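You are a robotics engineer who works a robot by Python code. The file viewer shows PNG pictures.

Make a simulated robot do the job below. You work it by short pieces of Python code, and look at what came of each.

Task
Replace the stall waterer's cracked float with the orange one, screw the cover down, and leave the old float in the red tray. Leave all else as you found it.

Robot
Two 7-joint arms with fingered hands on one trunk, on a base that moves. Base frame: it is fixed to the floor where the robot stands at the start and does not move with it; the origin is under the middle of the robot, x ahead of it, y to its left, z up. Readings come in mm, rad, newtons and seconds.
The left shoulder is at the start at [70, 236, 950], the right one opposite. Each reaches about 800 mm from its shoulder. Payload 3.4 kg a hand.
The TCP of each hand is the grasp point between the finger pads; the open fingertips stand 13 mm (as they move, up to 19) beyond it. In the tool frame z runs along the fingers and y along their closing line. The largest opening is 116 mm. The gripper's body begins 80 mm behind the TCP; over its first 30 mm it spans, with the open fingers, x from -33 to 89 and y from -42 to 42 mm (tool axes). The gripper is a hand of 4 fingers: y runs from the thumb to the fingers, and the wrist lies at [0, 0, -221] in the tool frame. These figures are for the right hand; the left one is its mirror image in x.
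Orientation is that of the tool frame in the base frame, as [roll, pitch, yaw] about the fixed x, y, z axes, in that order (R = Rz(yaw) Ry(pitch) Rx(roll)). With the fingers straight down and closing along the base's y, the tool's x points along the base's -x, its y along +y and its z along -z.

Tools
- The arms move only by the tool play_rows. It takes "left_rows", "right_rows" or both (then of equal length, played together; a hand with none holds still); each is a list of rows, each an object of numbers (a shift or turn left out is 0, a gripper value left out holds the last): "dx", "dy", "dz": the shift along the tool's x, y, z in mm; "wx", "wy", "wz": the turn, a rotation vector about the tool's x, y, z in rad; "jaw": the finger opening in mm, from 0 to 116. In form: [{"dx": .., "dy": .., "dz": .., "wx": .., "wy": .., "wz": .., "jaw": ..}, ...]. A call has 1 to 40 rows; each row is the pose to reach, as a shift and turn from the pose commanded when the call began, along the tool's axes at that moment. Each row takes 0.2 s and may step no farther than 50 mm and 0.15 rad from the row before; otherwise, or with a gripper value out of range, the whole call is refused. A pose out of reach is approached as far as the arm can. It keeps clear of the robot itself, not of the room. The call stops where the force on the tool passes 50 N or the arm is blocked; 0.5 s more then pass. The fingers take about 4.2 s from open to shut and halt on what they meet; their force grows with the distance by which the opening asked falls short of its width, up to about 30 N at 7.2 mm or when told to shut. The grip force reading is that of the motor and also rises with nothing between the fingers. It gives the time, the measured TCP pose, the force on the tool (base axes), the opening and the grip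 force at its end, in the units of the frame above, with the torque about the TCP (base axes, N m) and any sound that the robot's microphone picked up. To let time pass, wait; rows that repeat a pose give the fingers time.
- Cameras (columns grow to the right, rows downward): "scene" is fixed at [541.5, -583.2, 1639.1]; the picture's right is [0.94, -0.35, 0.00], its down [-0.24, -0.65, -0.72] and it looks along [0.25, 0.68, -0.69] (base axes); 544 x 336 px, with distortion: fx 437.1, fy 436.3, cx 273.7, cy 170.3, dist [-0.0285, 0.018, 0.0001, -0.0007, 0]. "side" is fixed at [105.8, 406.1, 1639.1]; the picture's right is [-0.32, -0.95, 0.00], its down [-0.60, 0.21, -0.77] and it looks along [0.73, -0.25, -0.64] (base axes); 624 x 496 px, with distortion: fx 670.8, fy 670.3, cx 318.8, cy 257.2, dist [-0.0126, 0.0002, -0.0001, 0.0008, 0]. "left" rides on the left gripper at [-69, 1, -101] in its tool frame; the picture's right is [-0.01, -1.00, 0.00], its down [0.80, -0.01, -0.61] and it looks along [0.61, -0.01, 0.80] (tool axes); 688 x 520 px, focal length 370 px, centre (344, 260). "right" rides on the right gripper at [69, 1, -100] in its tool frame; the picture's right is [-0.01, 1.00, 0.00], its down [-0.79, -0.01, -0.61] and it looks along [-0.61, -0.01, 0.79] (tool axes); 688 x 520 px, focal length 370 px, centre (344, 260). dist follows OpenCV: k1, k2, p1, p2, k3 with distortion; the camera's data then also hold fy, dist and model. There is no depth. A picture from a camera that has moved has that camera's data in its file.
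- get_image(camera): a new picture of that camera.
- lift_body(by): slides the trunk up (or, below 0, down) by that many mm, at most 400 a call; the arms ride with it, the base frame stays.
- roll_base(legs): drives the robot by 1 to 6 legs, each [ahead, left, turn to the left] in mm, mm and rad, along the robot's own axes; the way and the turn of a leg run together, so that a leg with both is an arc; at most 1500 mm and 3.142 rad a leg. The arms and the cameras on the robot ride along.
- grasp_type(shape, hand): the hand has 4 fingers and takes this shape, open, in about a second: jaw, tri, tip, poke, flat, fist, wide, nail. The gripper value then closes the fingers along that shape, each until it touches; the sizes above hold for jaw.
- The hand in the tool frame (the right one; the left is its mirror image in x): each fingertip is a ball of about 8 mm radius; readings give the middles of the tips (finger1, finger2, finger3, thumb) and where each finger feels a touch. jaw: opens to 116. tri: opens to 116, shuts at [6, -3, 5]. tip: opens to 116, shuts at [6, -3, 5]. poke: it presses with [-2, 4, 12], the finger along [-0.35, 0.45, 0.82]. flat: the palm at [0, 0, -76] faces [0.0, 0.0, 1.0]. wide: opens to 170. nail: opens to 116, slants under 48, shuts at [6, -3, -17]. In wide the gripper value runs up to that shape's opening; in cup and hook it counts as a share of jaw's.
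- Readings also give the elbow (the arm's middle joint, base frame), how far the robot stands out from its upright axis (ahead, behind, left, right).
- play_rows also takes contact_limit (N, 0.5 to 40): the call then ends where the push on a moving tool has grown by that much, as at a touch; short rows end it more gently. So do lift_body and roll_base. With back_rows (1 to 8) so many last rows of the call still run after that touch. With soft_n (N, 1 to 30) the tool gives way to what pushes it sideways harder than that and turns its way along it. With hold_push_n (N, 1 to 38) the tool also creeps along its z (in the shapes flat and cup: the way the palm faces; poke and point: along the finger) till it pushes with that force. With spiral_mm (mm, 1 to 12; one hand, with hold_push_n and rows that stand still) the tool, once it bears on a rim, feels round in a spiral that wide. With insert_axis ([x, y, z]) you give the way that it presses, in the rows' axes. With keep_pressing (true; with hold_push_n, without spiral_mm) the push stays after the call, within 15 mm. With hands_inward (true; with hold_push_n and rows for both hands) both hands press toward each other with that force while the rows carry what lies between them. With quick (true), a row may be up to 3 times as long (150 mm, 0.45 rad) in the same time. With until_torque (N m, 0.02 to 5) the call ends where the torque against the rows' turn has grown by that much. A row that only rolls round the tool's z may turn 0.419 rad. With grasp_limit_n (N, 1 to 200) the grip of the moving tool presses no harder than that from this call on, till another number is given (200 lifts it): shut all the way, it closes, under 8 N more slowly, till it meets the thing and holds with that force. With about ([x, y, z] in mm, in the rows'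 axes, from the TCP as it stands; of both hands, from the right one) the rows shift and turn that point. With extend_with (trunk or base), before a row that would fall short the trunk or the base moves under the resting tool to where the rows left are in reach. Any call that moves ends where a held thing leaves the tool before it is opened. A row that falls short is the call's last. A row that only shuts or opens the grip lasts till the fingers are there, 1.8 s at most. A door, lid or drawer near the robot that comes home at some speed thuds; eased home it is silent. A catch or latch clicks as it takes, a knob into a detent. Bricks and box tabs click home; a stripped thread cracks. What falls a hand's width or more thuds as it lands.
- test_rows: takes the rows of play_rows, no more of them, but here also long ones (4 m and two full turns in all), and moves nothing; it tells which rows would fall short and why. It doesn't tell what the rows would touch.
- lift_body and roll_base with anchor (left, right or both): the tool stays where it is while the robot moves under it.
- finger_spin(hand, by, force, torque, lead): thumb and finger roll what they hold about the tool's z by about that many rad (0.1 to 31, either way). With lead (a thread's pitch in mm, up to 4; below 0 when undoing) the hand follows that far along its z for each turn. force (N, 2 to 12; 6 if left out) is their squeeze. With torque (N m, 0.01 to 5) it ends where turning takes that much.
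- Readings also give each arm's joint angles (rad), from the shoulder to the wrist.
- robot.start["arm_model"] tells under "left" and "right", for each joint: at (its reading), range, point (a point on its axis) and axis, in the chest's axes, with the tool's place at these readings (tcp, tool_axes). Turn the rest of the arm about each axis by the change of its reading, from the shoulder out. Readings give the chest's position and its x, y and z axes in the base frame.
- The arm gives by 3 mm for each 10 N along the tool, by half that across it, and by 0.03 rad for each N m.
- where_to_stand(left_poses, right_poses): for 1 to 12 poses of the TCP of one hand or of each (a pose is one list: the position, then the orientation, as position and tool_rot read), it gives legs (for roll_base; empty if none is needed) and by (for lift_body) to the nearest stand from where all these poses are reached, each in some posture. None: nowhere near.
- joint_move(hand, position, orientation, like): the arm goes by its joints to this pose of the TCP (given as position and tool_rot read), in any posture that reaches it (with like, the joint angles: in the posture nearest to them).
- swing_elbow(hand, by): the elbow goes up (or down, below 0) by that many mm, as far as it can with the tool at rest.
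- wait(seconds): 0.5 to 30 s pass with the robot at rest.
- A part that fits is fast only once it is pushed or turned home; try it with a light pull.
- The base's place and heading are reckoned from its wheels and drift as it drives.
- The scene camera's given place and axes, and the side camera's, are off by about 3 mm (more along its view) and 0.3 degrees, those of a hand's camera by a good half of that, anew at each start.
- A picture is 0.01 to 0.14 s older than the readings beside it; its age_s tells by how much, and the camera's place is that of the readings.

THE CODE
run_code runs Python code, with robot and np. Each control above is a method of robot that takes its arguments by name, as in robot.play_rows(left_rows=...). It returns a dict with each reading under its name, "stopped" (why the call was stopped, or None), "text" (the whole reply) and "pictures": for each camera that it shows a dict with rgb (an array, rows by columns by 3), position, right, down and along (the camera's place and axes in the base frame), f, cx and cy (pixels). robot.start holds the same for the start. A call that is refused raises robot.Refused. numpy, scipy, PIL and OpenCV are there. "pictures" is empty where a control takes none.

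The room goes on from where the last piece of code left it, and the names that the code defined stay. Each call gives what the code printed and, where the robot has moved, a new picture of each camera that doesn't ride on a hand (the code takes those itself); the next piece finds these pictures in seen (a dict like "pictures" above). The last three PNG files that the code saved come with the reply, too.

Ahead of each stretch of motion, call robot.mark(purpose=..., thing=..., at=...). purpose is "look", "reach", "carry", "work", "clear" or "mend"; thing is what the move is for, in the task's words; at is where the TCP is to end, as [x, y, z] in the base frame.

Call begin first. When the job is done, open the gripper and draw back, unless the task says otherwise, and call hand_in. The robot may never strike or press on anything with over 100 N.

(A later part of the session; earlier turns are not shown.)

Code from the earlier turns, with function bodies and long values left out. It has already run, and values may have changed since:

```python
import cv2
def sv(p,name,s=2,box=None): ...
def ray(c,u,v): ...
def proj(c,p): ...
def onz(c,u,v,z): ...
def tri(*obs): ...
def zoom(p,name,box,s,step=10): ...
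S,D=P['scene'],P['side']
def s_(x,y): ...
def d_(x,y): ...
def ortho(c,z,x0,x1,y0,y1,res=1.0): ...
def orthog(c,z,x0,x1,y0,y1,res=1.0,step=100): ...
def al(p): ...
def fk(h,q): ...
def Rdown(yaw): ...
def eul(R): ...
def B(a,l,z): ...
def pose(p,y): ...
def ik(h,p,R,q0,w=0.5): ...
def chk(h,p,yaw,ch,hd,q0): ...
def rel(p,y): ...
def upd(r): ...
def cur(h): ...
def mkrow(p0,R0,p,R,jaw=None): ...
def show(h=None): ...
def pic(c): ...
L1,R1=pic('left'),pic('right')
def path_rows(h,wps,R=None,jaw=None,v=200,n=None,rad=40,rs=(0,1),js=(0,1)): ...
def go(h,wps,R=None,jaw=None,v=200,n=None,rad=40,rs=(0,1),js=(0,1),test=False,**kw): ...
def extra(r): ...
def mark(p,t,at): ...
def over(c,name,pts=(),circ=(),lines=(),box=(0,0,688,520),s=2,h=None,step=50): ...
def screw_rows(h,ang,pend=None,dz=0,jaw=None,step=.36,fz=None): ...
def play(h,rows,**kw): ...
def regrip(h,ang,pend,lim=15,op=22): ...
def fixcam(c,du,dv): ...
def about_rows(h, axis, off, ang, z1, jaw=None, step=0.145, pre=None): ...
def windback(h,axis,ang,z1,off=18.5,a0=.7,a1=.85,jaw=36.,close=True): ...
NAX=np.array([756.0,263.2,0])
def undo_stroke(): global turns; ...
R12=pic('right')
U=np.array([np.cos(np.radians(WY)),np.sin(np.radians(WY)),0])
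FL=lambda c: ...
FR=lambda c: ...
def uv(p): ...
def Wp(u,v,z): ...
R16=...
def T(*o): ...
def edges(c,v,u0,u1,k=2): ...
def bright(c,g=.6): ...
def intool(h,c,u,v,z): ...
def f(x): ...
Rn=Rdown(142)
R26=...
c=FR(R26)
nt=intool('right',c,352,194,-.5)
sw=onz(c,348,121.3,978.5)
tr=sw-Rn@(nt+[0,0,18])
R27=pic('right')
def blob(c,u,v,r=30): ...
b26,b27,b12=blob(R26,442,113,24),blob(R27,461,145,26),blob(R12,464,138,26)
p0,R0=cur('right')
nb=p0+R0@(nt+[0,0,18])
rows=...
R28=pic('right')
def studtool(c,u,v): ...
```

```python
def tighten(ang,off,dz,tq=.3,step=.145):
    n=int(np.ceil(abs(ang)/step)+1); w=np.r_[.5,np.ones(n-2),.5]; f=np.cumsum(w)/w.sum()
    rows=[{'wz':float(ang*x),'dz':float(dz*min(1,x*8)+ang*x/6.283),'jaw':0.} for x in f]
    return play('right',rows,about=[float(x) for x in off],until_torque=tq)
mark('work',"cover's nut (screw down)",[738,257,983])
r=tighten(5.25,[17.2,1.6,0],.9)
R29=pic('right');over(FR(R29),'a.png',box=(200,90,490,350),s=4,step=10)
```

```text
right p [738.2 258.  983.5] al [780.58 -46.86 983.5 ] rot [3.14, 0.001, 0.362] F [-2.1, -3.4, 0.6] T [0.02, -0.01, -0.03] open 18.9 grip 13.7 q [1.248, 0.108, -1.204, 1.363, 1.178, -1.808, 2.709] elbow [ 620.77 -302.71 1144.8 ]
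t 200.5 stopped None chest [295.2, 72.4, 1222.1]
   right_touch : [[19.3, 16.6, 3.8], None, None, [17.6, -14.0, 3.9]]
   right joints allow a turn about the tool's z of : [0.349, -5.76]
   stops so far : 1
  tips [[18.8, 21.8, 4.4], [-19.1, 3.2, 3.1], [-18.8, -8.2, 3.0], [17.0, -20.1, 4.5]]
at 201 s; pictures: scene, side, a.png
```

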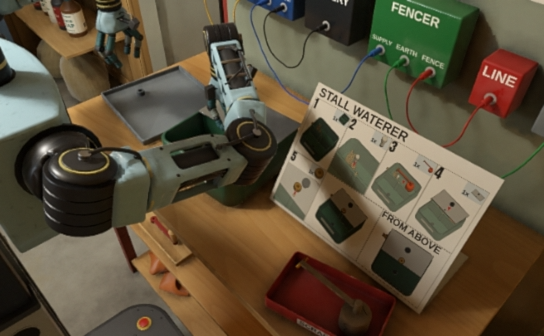

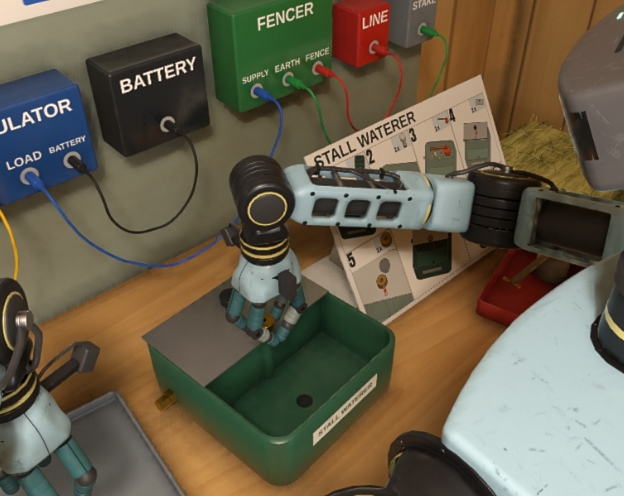

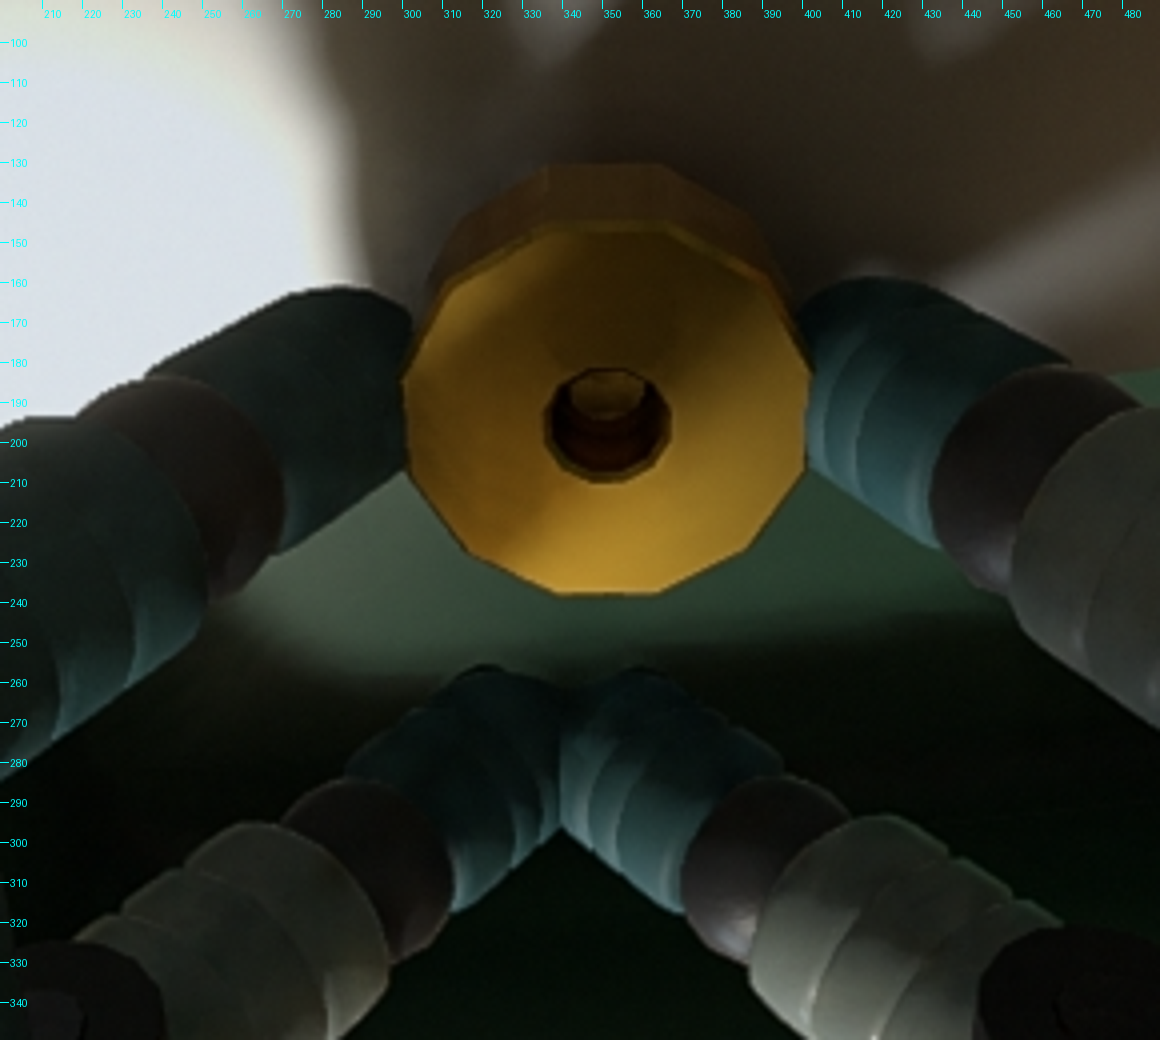

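```python
def nutpx(c):
    im=c['rgb'][165:222,322:378].astype(float); ring=np.median(np.r_[im[0],im[-1],im[:,0],im[:,-1]],axis=0)
    m=(im[...,0]<ring[0]*.72).astype(np.uint8); cs,_=cv2.findContours(m,cv2.RETR_EXTERNAL,cv2.CHAIN_APPROX_NONE)
    x,y,w,h=cv2.boundingRect(max(cs,key=cv2.contourArea)); return 322+x+(w-1)/2,165+y+h-.5-w*.46,w,h
def do_stroke(ntop,z,tq=.3,ang=5.25):
    r=play('right',windback('right',NAX,-5.25,z,off=17.8),grasp_limit_n=14)
    if r['stopped']: return r
    c=pic('right');u,v,w,h=nutpx(c); off=intool('right',FR(c),u,v,cur('right')[0][2]-ntop);print('nut px',u,v,w,h,off)
    over(FR(c),'a.png',box=(200,90,490,350),s=3,step=10)
    if abs(off[0]-18)>3 or abs(off[1])>3.5: print('off centre');return r
    return tighten(ang,[off[0],off[1],0],.2,tq)
r=do_stroke(984.2,984.3)
R30=pic('right');over(FR(R30),'b.png',box=(200,90,490,350),s=4,step=10)
```

```text
right p [744.  275.  983.5] al [792.49 -33.42 983.5 ] rot [-3.138, 0.0, -0.667] F [0.0, 0.6, -1.2] T [-0.01, 0.03, -0.05] open 16.7 grip 13.9 q [1.461, 0.094, -1.473, 1.265, 1.436, -1.618, -2.525] elbow [ 631.19 -296.44 1196.4 ]
t 208.7 stopped None chest [296.8, 71.1, 1221.6]
   right_touch : [[18.7, 17.8, 4.2], None, None, [18.6, -14.0, 3.8]]
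   right joints allow a turn about the tool's z of : [5.585, -0.349]
   stops so far : 1
  tips [[18.8, 21.8, 4.4], [-19.0, 6.7, 4.2], [-18.8, -4.1, 5.2], [18.5, -18.7, 4.3]]
nut px 353.5 200.78 32 28 [15.39  1.78 -0.7 ]
right p [739.9 260.  981.9] al [782.92 -45.67 981.9 ] rot [3.139, -0.001, 0.364] F [-0.1, -1.4, 0.0] T [-0.03, 0.0, -0.01] open 15.6 grip 14.3 q [1.258, 0.105, -1.215, 1.354, 1.185, -1.801, 2.709] elbow [ 621.16 -301.25 1143.5 ]
t 216.9 stopped None chest [296.8, 70.6, 1221.2]
   right_touch : [[18.6, 17.9, 4.5], None, None, [17.8, -12.5, 4.2]]
   right joints allow a turn about the tool's z of : [0.349, -5.76]
   stops so far : 1
  tips [[19.6, 22.9, 4.0], [-19.0, 6.7, 4.2], [-18.8, -4.1, 5.2], [18.5, -18.7, 4.3]]
at 217 s; pictures: scene, side, a.png, b.png
```

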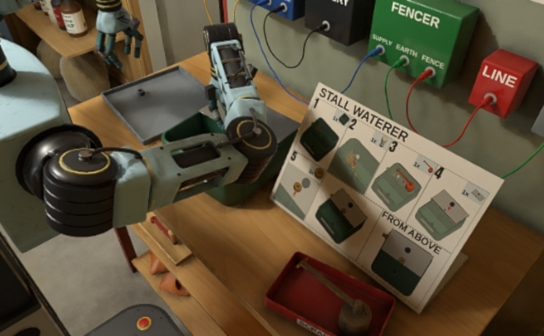

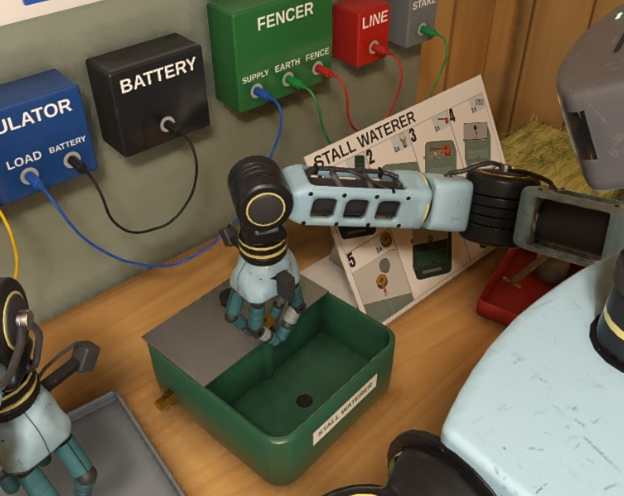

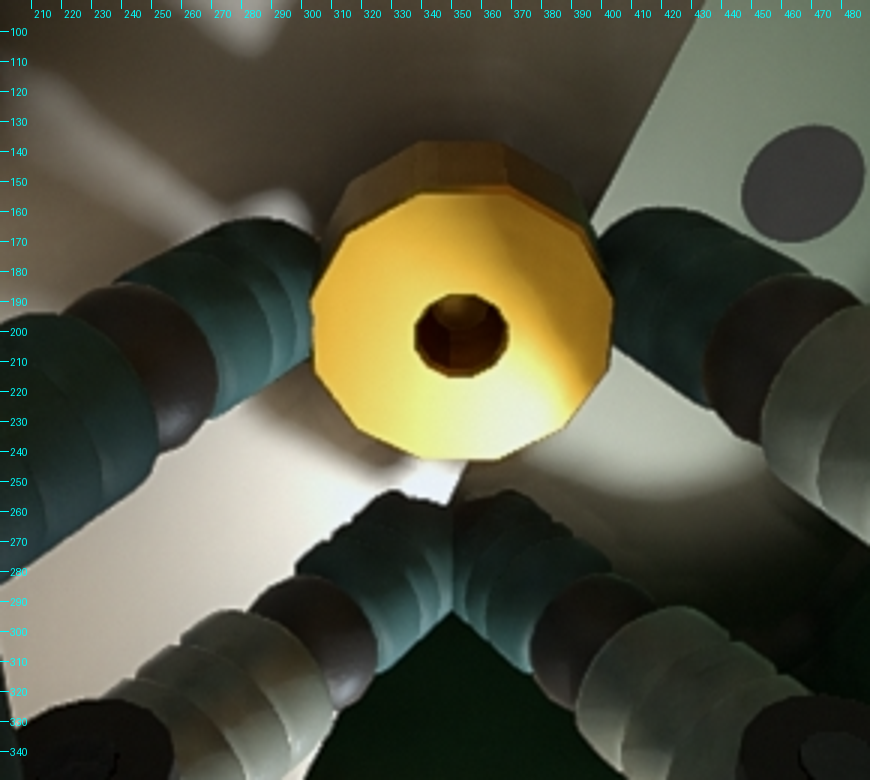

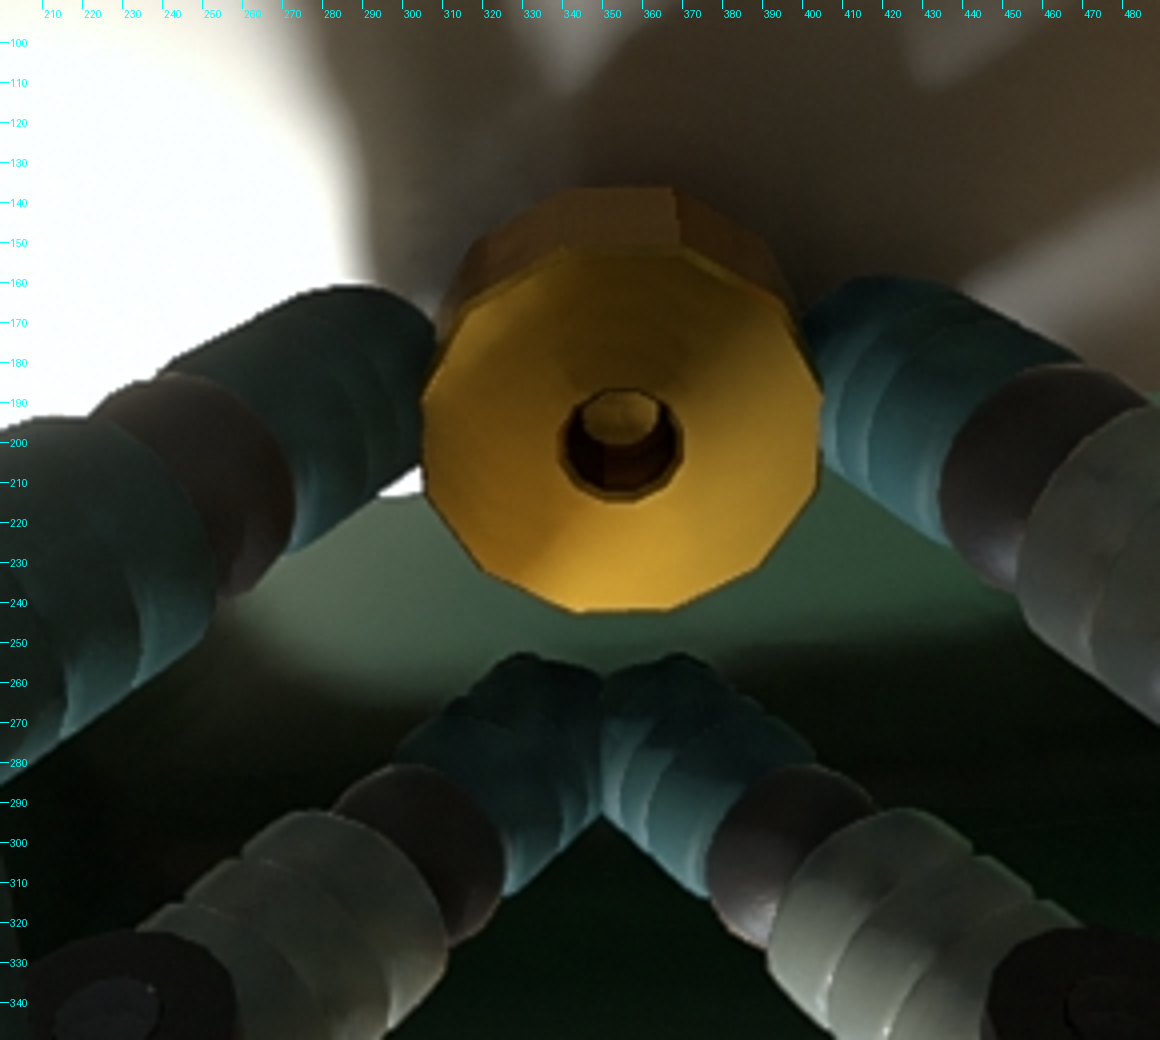

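```python
def do_stroke(ntop,z,tq=.3,ang=5.25,o=19.3):
    r=play('right',windback('right',NAX,-5.25,z,off=o),grasp_limit_n=14)
    if r['stopped']: return r
    c=pic('right');u,v,w,h=nutpx(c); off=intool('right',FR(c),u,v,cur('right')[0][2]-ntop);print('nut px',u,v,w,h,off)
    if abs(off[0]-18)>3.2 or abs(off[1])>3.5: print('off centre');r['stopped']='off';return r
    global OFF; OFF=off
    return tighten(ang,[off[0],off[1],0],.2,tq)
r=do_stroke(983.4,984.2)
R31=pic('right');over(FR(R31),'a.png',box=(270,120,430,260),s=5,step=10)
if not r['stopped'] and abs(r['right_wrist_torque'][2])<.12:
    r=do_stroke(982.6,983.8)
    R32=pic('right');over(FR(R32),'b.png',box=(270,120,430,260),s=5,step=10)
```

```text
right p [740.6 275.  985.3] al [789.36 -32.1  985.3 ] rot [-3.14, -0.005, -0.669] F [0.1, -0.4, -0.9] T [0.02, 0.02, 0.0] open 17.3 grip 14.1 q [1.475, 0.091, -1.489, 1.272, 1.45, -1.613, -2.512] elbow [ 630.53 -297.25 1199.2 ]
t 224.6 stopped None chest [297.0, 72.1, 1221.0]
   right_touch : [[18.7, 16.0, 4.0], None, None, [17.7, -14.9, 3.7]]
   right joints allow a turn about the tool's z of : [5.585, -0.349]
   stops so far : 1
  tips [[19.5, 20.7, 4.5], [-18.9, 4.7, 3.8], [-19.3, -5.0, 4.9], [18.4, -19.3, 3.4]]
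nut px 349.5 186.78 32 29 [19.35 -0.24  1.9 ]
right p [737.1 256.9 984. ] al [779.14 -47.45 984.  ] rot [3.137, 0.001, 0.366] F [0.3, 0.2, 1.7] T [-0.02, -0.04, 0.05] open 17.4 grip 13.7 q [1.276, 0.124, -1.241, 1.377, 1.216, -1.791, 2.724] elbow [ 620.91 -304.18 1148.9 ]
t 232.8 stopped None chest [296.1, 71.2, 1221.9]
   right_touch : [[18.9, 16.3, 4.2], None, None, [17.9, -14.5, 3.7]]
   right joints allow a turn about the tool's z of : [0.349, -5.76]
   stops so far : 1
  tips [[19.5, 20.7, 4.5], [-18.9, 4.7, 3.8], [-19.3, -5.0, 4.9], [18.4, -19.3, 3.4]]
right p [738.9 274.8 981.4] al [787.71 -31.63 981.4 ] rot [-3.141, -0.001, -0.668] F [0.0, -0.4, -0.2] T [-0.01, 0.01, -0.01] open 17.9 grip 14.2 q [1.471, 0.094, -1.487, 1.276, 1.452, -1.613, -2.515] elbow [ 629.93 -297.65 1196.1 ]
t 240.4 stopped None chest [296.9, 71.8, 1219.5]
   right_touch : [[19.5, 15.4, 4.3], None, None, [17.9, -16.7, 5.0]]
   right joints allow a turn about the tool's z of : [5.585, -0.349]
   stops so far : 1
  tips [[19.5, 20.4, 4.5], [-18.9, 4.2, 4.0], [-19.0, -6.3, 5.5], [18.6, -20.7, 4.7]]
nut px 346.5 190.78 32 27 [20.63 -0.87 -1.2 ]
right p [737.9 254.3 981.3] al [778.88 -50.16 981.3 ] rot [3.138, -0.001, 0.368] F [-1.0, 1.8, 0.0] T [0.02, 0.0, 0.04] open 17.9 grip 14.4 q [1.274, 0.136, -1.243, 1.386, 1.216, -1.785, 2.721] elbow [ 624.28 -310.9  1148.8 ]
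t 248.6 stopped None chest [296.9, 72.3, 1219.9]
   right_touch : [[17.8, 12.4, 4.5], None, None, [17.9, -18.0, 4.5]]
   right joints allow a turn about the tool's z of : [0.349, -5.76]
   stops so far : 1
  tips [[18.5, 19.2, 5.8], [-18.9, 4.2, 4.0], [-19.0, -6.3, 5.5], [18.2, -22.6, 4.8]]
at 249 s; pictures: scene, side, a.png, b.png
```

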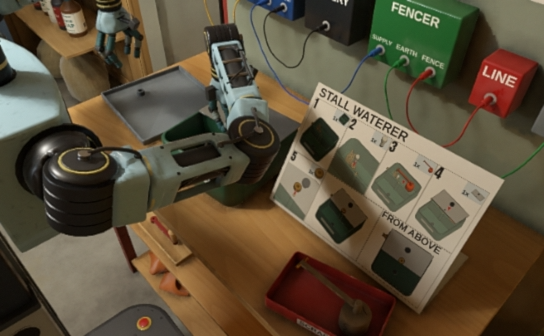

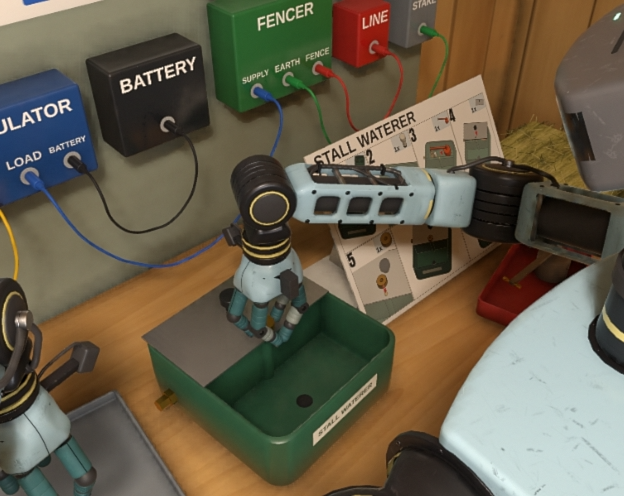

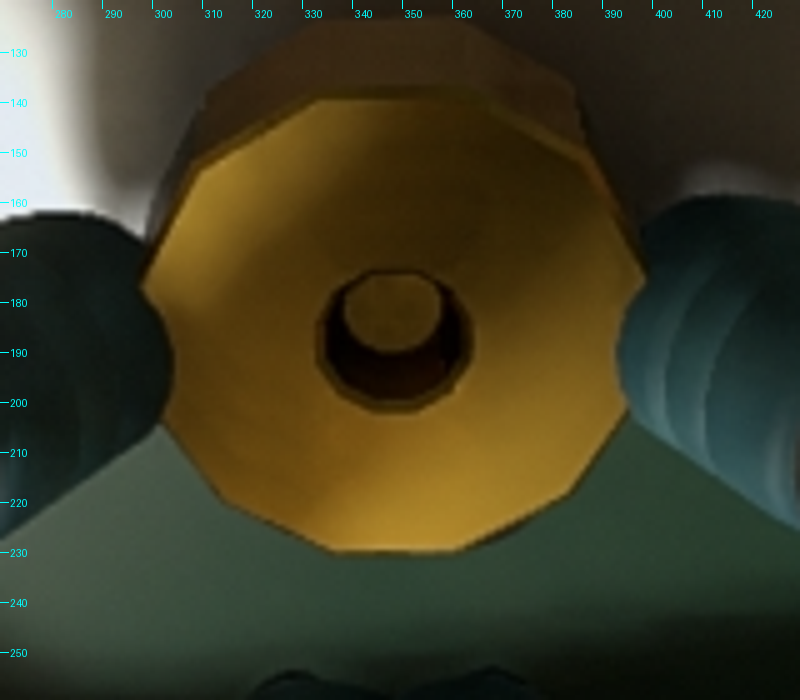

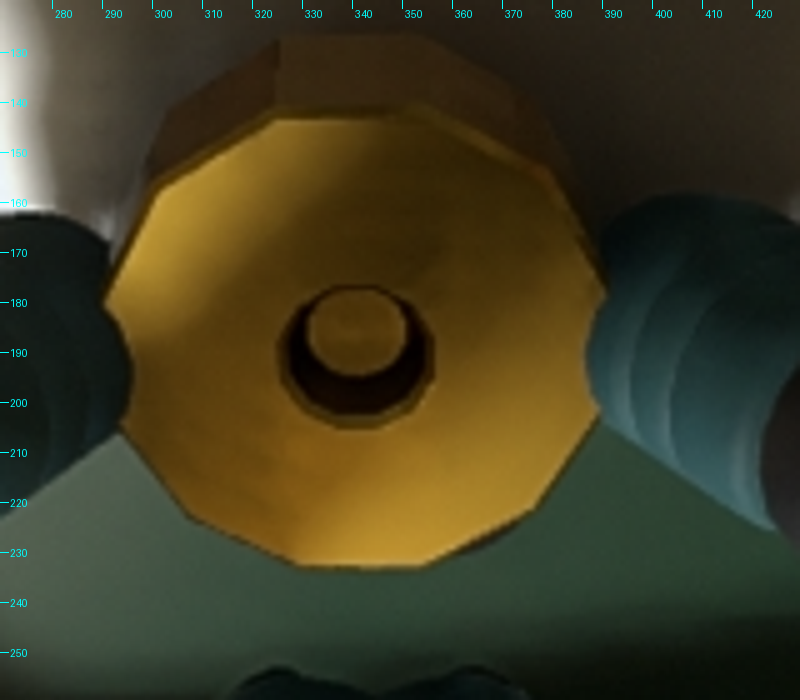

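```python
r=do_stroke(981.0,981.3,tq=.22,o=18.7)
print(r['text'][-700:])
R33=pic('right');over(FR(R33),'a.png',box=(270,120,430,260),s=5,step=10)
```

```text
right p [741.3 276.8 982.4] al [790.7  -30.71 982.4 ] rot [3.138, -0.005, -0.666] F [-0.5, -0.5, 0.6] T [-0.05, 0.01, 0.0] open 16.4 grip 13.9 q [1.464, 0.082, -1.48, 1.258, 1.442, -1.62, -2.522] elbow [ 632.35 -292.38 1193.  ]
t 256.3 stopped None chest [296.5, 71.0, 1222.8]
   right_touch : [[18.8, 17.2, 5.0], None, None, [19.0, -14.3, 3.7]]
   right joints allow a turn about the tool's z of : [5.585, -0.349]
   stops so far : 1
  tips [[19.3, 22.1, 4.3], [-18.4, 5.0, 4.7], [-19.6, -6.6, 3.5], [19.3, -19.5, 4.5]]
nut px 353.5 187.78 32 29 [20.43  1.14  1.4 ]
right p [737.8 255.5 983.1] al [779.25 -49.01 983.1 ] rot [3.14, -0.001, 0.377] F [1.3, 2.2, 0.2] T [0.05, -0.02, 0.2] open 15.9 grip 14.7 q [1.276, 0.133, -1.25, 1.384, 1.22, -1.778, 2.716] elbow [ 625.42 -307.91 1151.4 ]
t 265.1 stopped stopped in row 38 (right hand): the torque grew by the amount asked; the commanded pose is now the measured one chest [296.5, 71.3, 1222.8]
   right_touch : [[17.5, 16.1, 5.6], None, None, [18.9, -14.5, 4.0]]
   right joints allow a turn about the tool's z of : [0.349, -5.76]
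   stops so far : 1
   stopped in row 38 (right hand) : the torque grew by the amount asked; the commanded pose is now the measured one
  tips [[19.2, 21.1, 5.7], [-18.4, 5.0, 4.7], [-19.6, -6.6, 3.5], [17.0, -19.8, 4.1]]
ngertips: [[19.2, 21.1, 5.7], [-18.4, 5.0, 4.7], [-19.6, -6.6, 3.5], [17.0, -19.8, 4.1]]
right_touch: [[17.5, 16.1, 5.6], -, -, [18.9, -14.5, 4.0]]
right_joint angles: [1.276, 0.133, -1.25, 1.384, 1.22, -1.778, 2.716]
right_elbow: [695.8, -42.7, 1151.4]
right joints allow a turn about the tool's z of: [0.349, -5.76]
trunk travel left (down, up): [-729.0, 211.0]
robot x, y, heading: [295.2, 68.5, 0.358]
stands out: [577.0, 263.0, 573.0, 312.0]
chest position: [296.5, 71.3, 1222.8]
chest axes: [[0.9375, 0.348, -0.0029], [-0.348, 0.9375, -0.0018], [0.002, 0.0027, 1.0]]
stops so far: 1
stopped in row 38 (right hand): the torque grew by the amount asked; the commanded pose is now the measured one
at 265 s; pictures: scene, side, a.png
```

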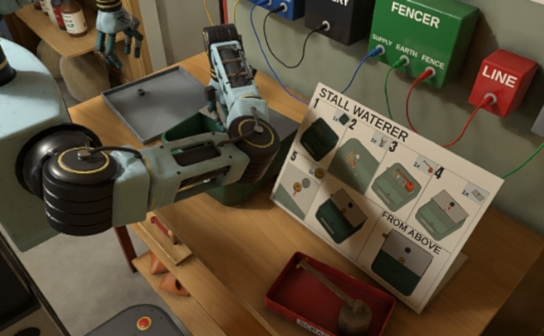

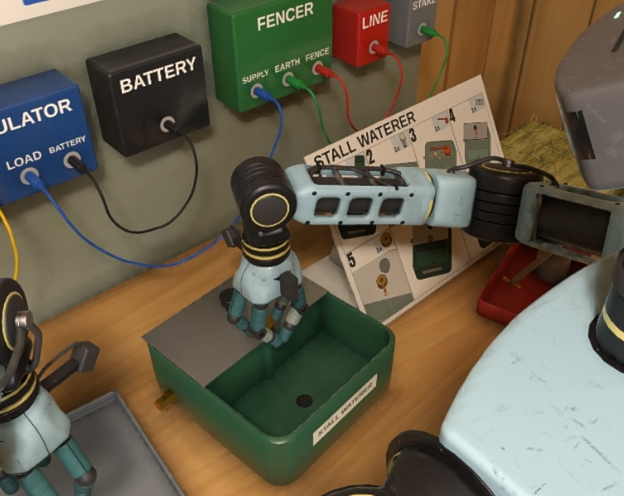

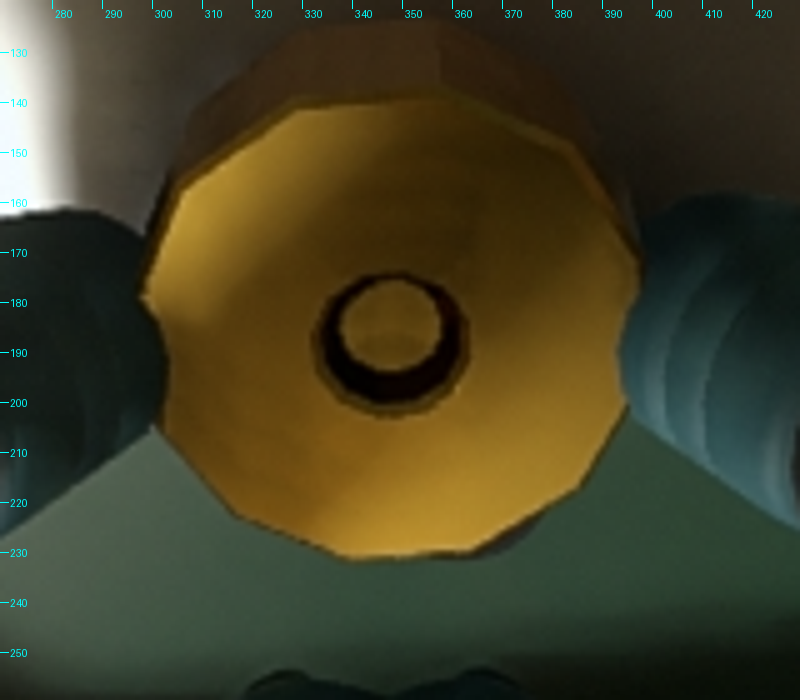

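```python
rows=[{'wz':float(a),'jaw':0.} for a in np.arange(1,11)*.023]
r=play('right',rows,about=[19.8,0.3,0],until_torque=.13)
print(r['text'][-200:])
R34=pic('right');over(FR(R34),'a.png',box=(270,120,430,260),s=5,step=10)
```

```text
right p [736.6 260.  980.4] al [779.88 -44.4  980.4 ] rot [-3.138, -0.001, 0.151] F [1.1, 1.6, -0.1] T [0.01, 0.0, 0.28] open 15.9 grip 13.8 q [1.258, 0.113, -1.225, 1.372, 1.194, -1.791, 2.934] elbow [ 620.63 -304.6  1148.  ]
t 268.0 stopped None chest [296.6, 71.3, 1222.8]
   right_touch : [[18.4, 16.7, 4.8], None, None, [19.3, -15.3, 4.0]]
   right joints allow a turn about the tool's z of : [0.175, -5.934]
   stops so far : 1
  tips [[19.2, 21.1, 5.7], [-18.4, 5.0, 4.7], [-19.6, -6.6, 3.5], [17.0, -19.8, 4.1]]
, 68.5, 0.358]
stands out: [577.0, 263.0, 573.0, 307.0]
chest position: [296.6, 71.3, 1222.8]
chest axes: [[0.9374, 0.3482, -0.0029], [-0.3482, 0.9374, -0.0018], [0.0021, 0.0027, 1.0]]
stops so far: 1
at 268 s; pictures: scene, side, a.png
```

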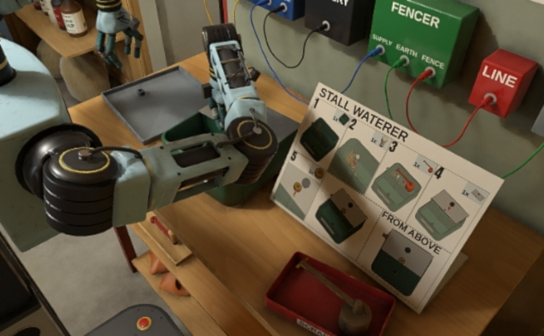

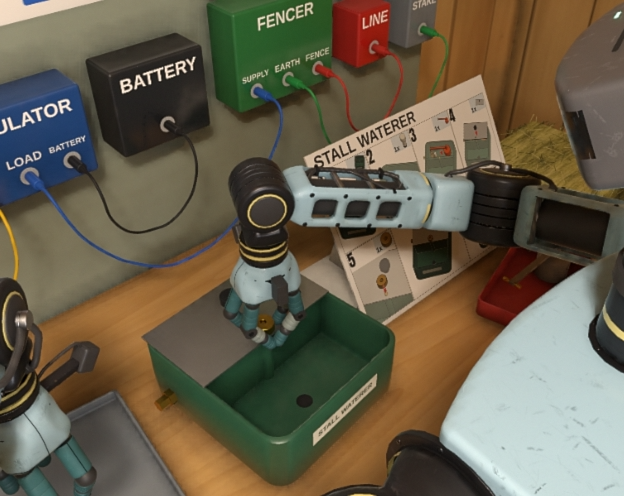

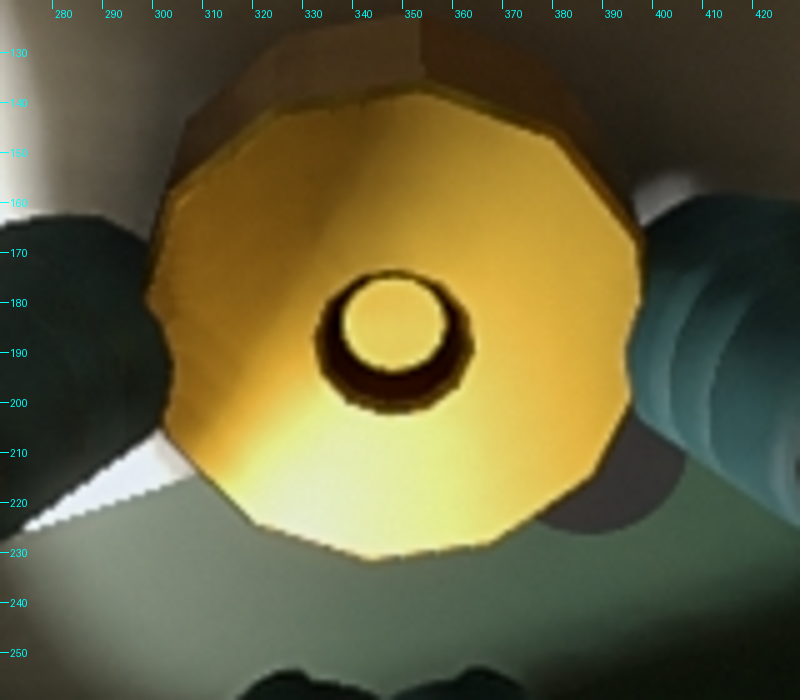

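```python
p0,R0=cur('right'); tr=B(620,-230,1075)
mark('clear',"cover's nut",tr)
rows=[{'jaw':42.}]+path_rows('right',[p0+[0,0,70],tr],Rdown(-150),n=10,rad=35)
for i,x in enumerate(rows[1:]): x['jaw']=float(42+max(0,i-3)*5)
t=robot.test_rows(right_rows=rows)['text'];print(t)
if t.startswith('every'):
    r=play('right',rows)
D8,S5=pic('side'),pic('scene')
zoom(np.vstack([D['rgb'][245:395,135:340],D8['rgb'][245:395,135:340]]),'a.png',(0,0,205,300),4,20)
sv(S5,'b.png',3)
```

```text
every row is in reach
right fingertips at the last pose, as now bent (base frame): [[685.0, 20.0, 1071.0], [644.0, 15.0, 1072.0], [639.0, 24.0, 1072.0], [664.0, 55.0, 1072.0]]
right p [ 657.5   29.8 1076.1] al [ 618.07 -226.24 1076.1 ] rot [3.136, 0.001, 0.512] F [0.2, -1.1, -1.3] T [0.0, 0.01, 0.02] open 72.7 grip 0.1 q [1.618, 0.991, -1.319, 2.351, 1.792, -1.761, 2.796] elbow [ 523.23 -509.7  1237.6 ]
t 272.4 stopped None chest [295.7, 69.7, 1220.9]
   right joints allow a turn about the tool's z of : [0.175, -5.76]
   stops so far : 1
  tips [[20.1, 42.6, 4.8], [-19.1, 44.0, 4.8], [-19.1, -43.9, 4.4], [18.6, -44.6, 5.5]]
at 272 s; pictures: scene, side, a.png, b.png
```

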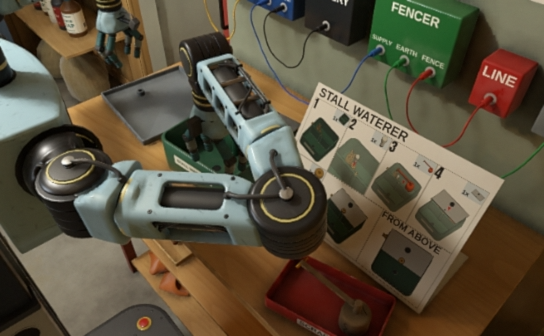

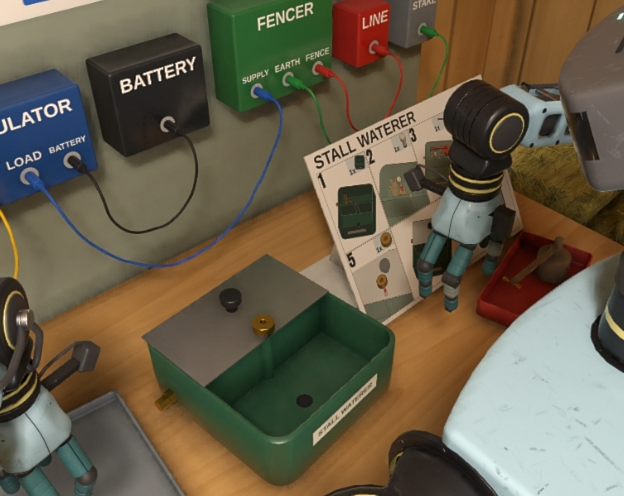

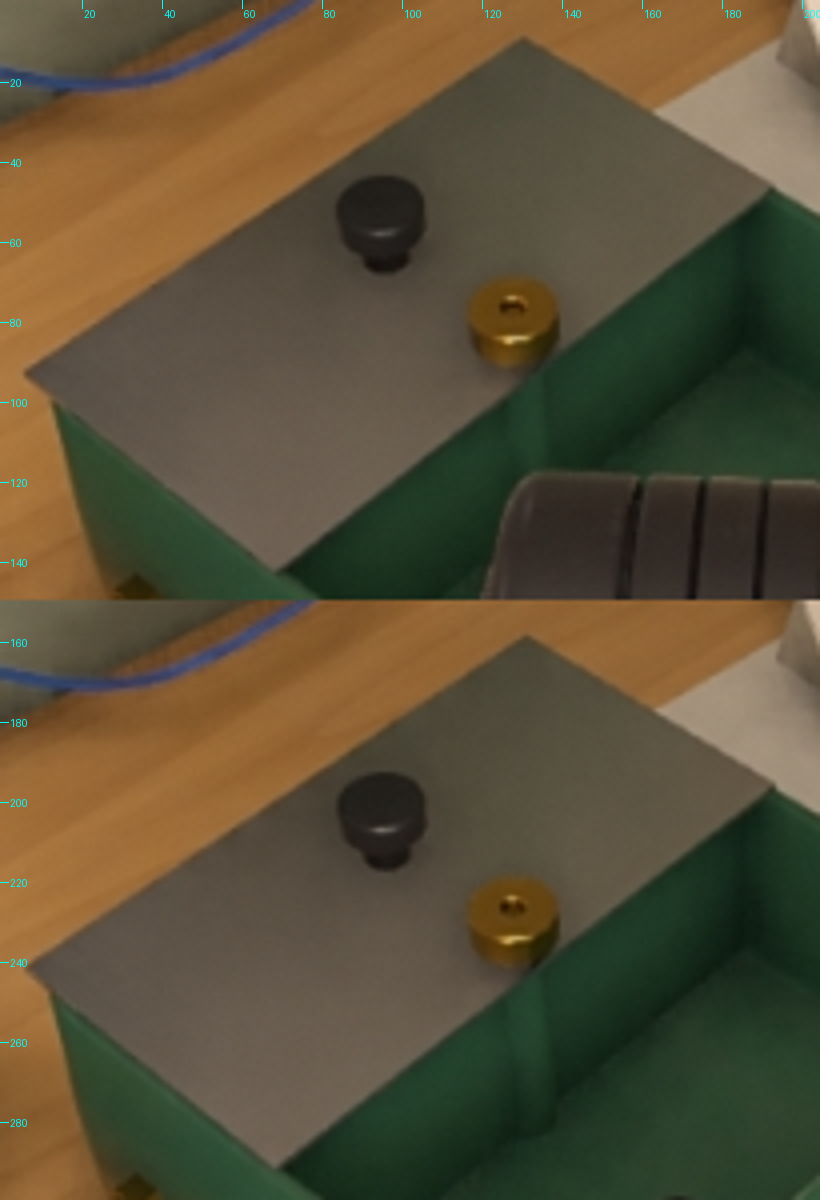

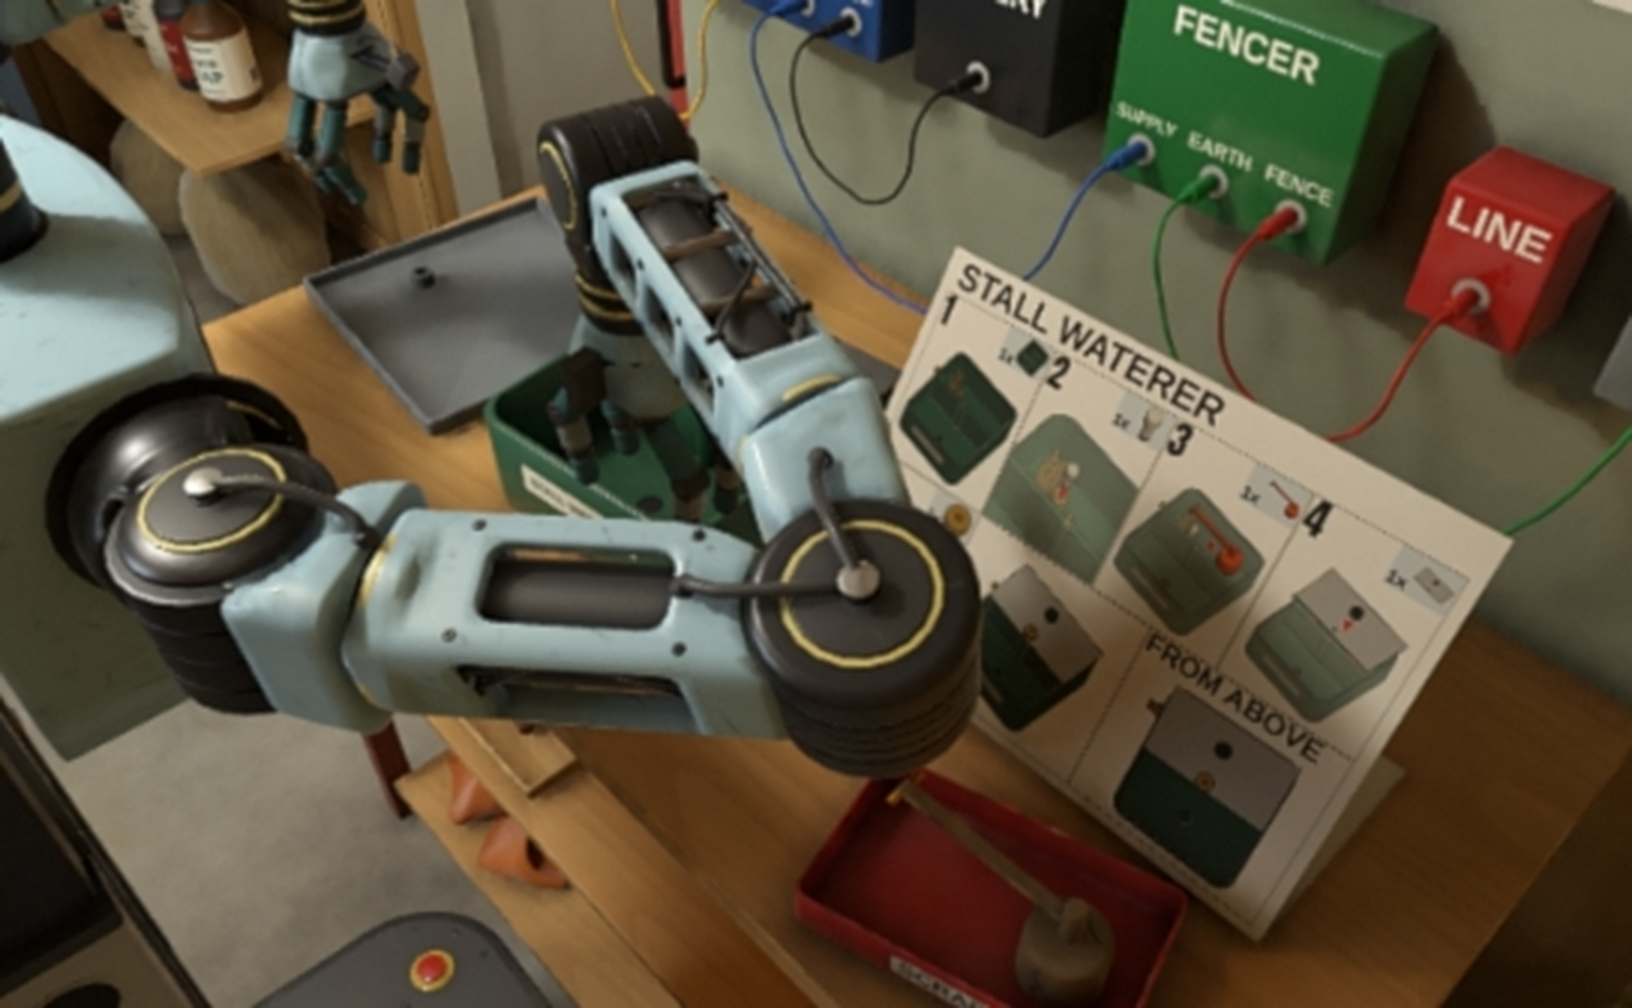

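Request:
hand_in()

```text
Handed in.
```

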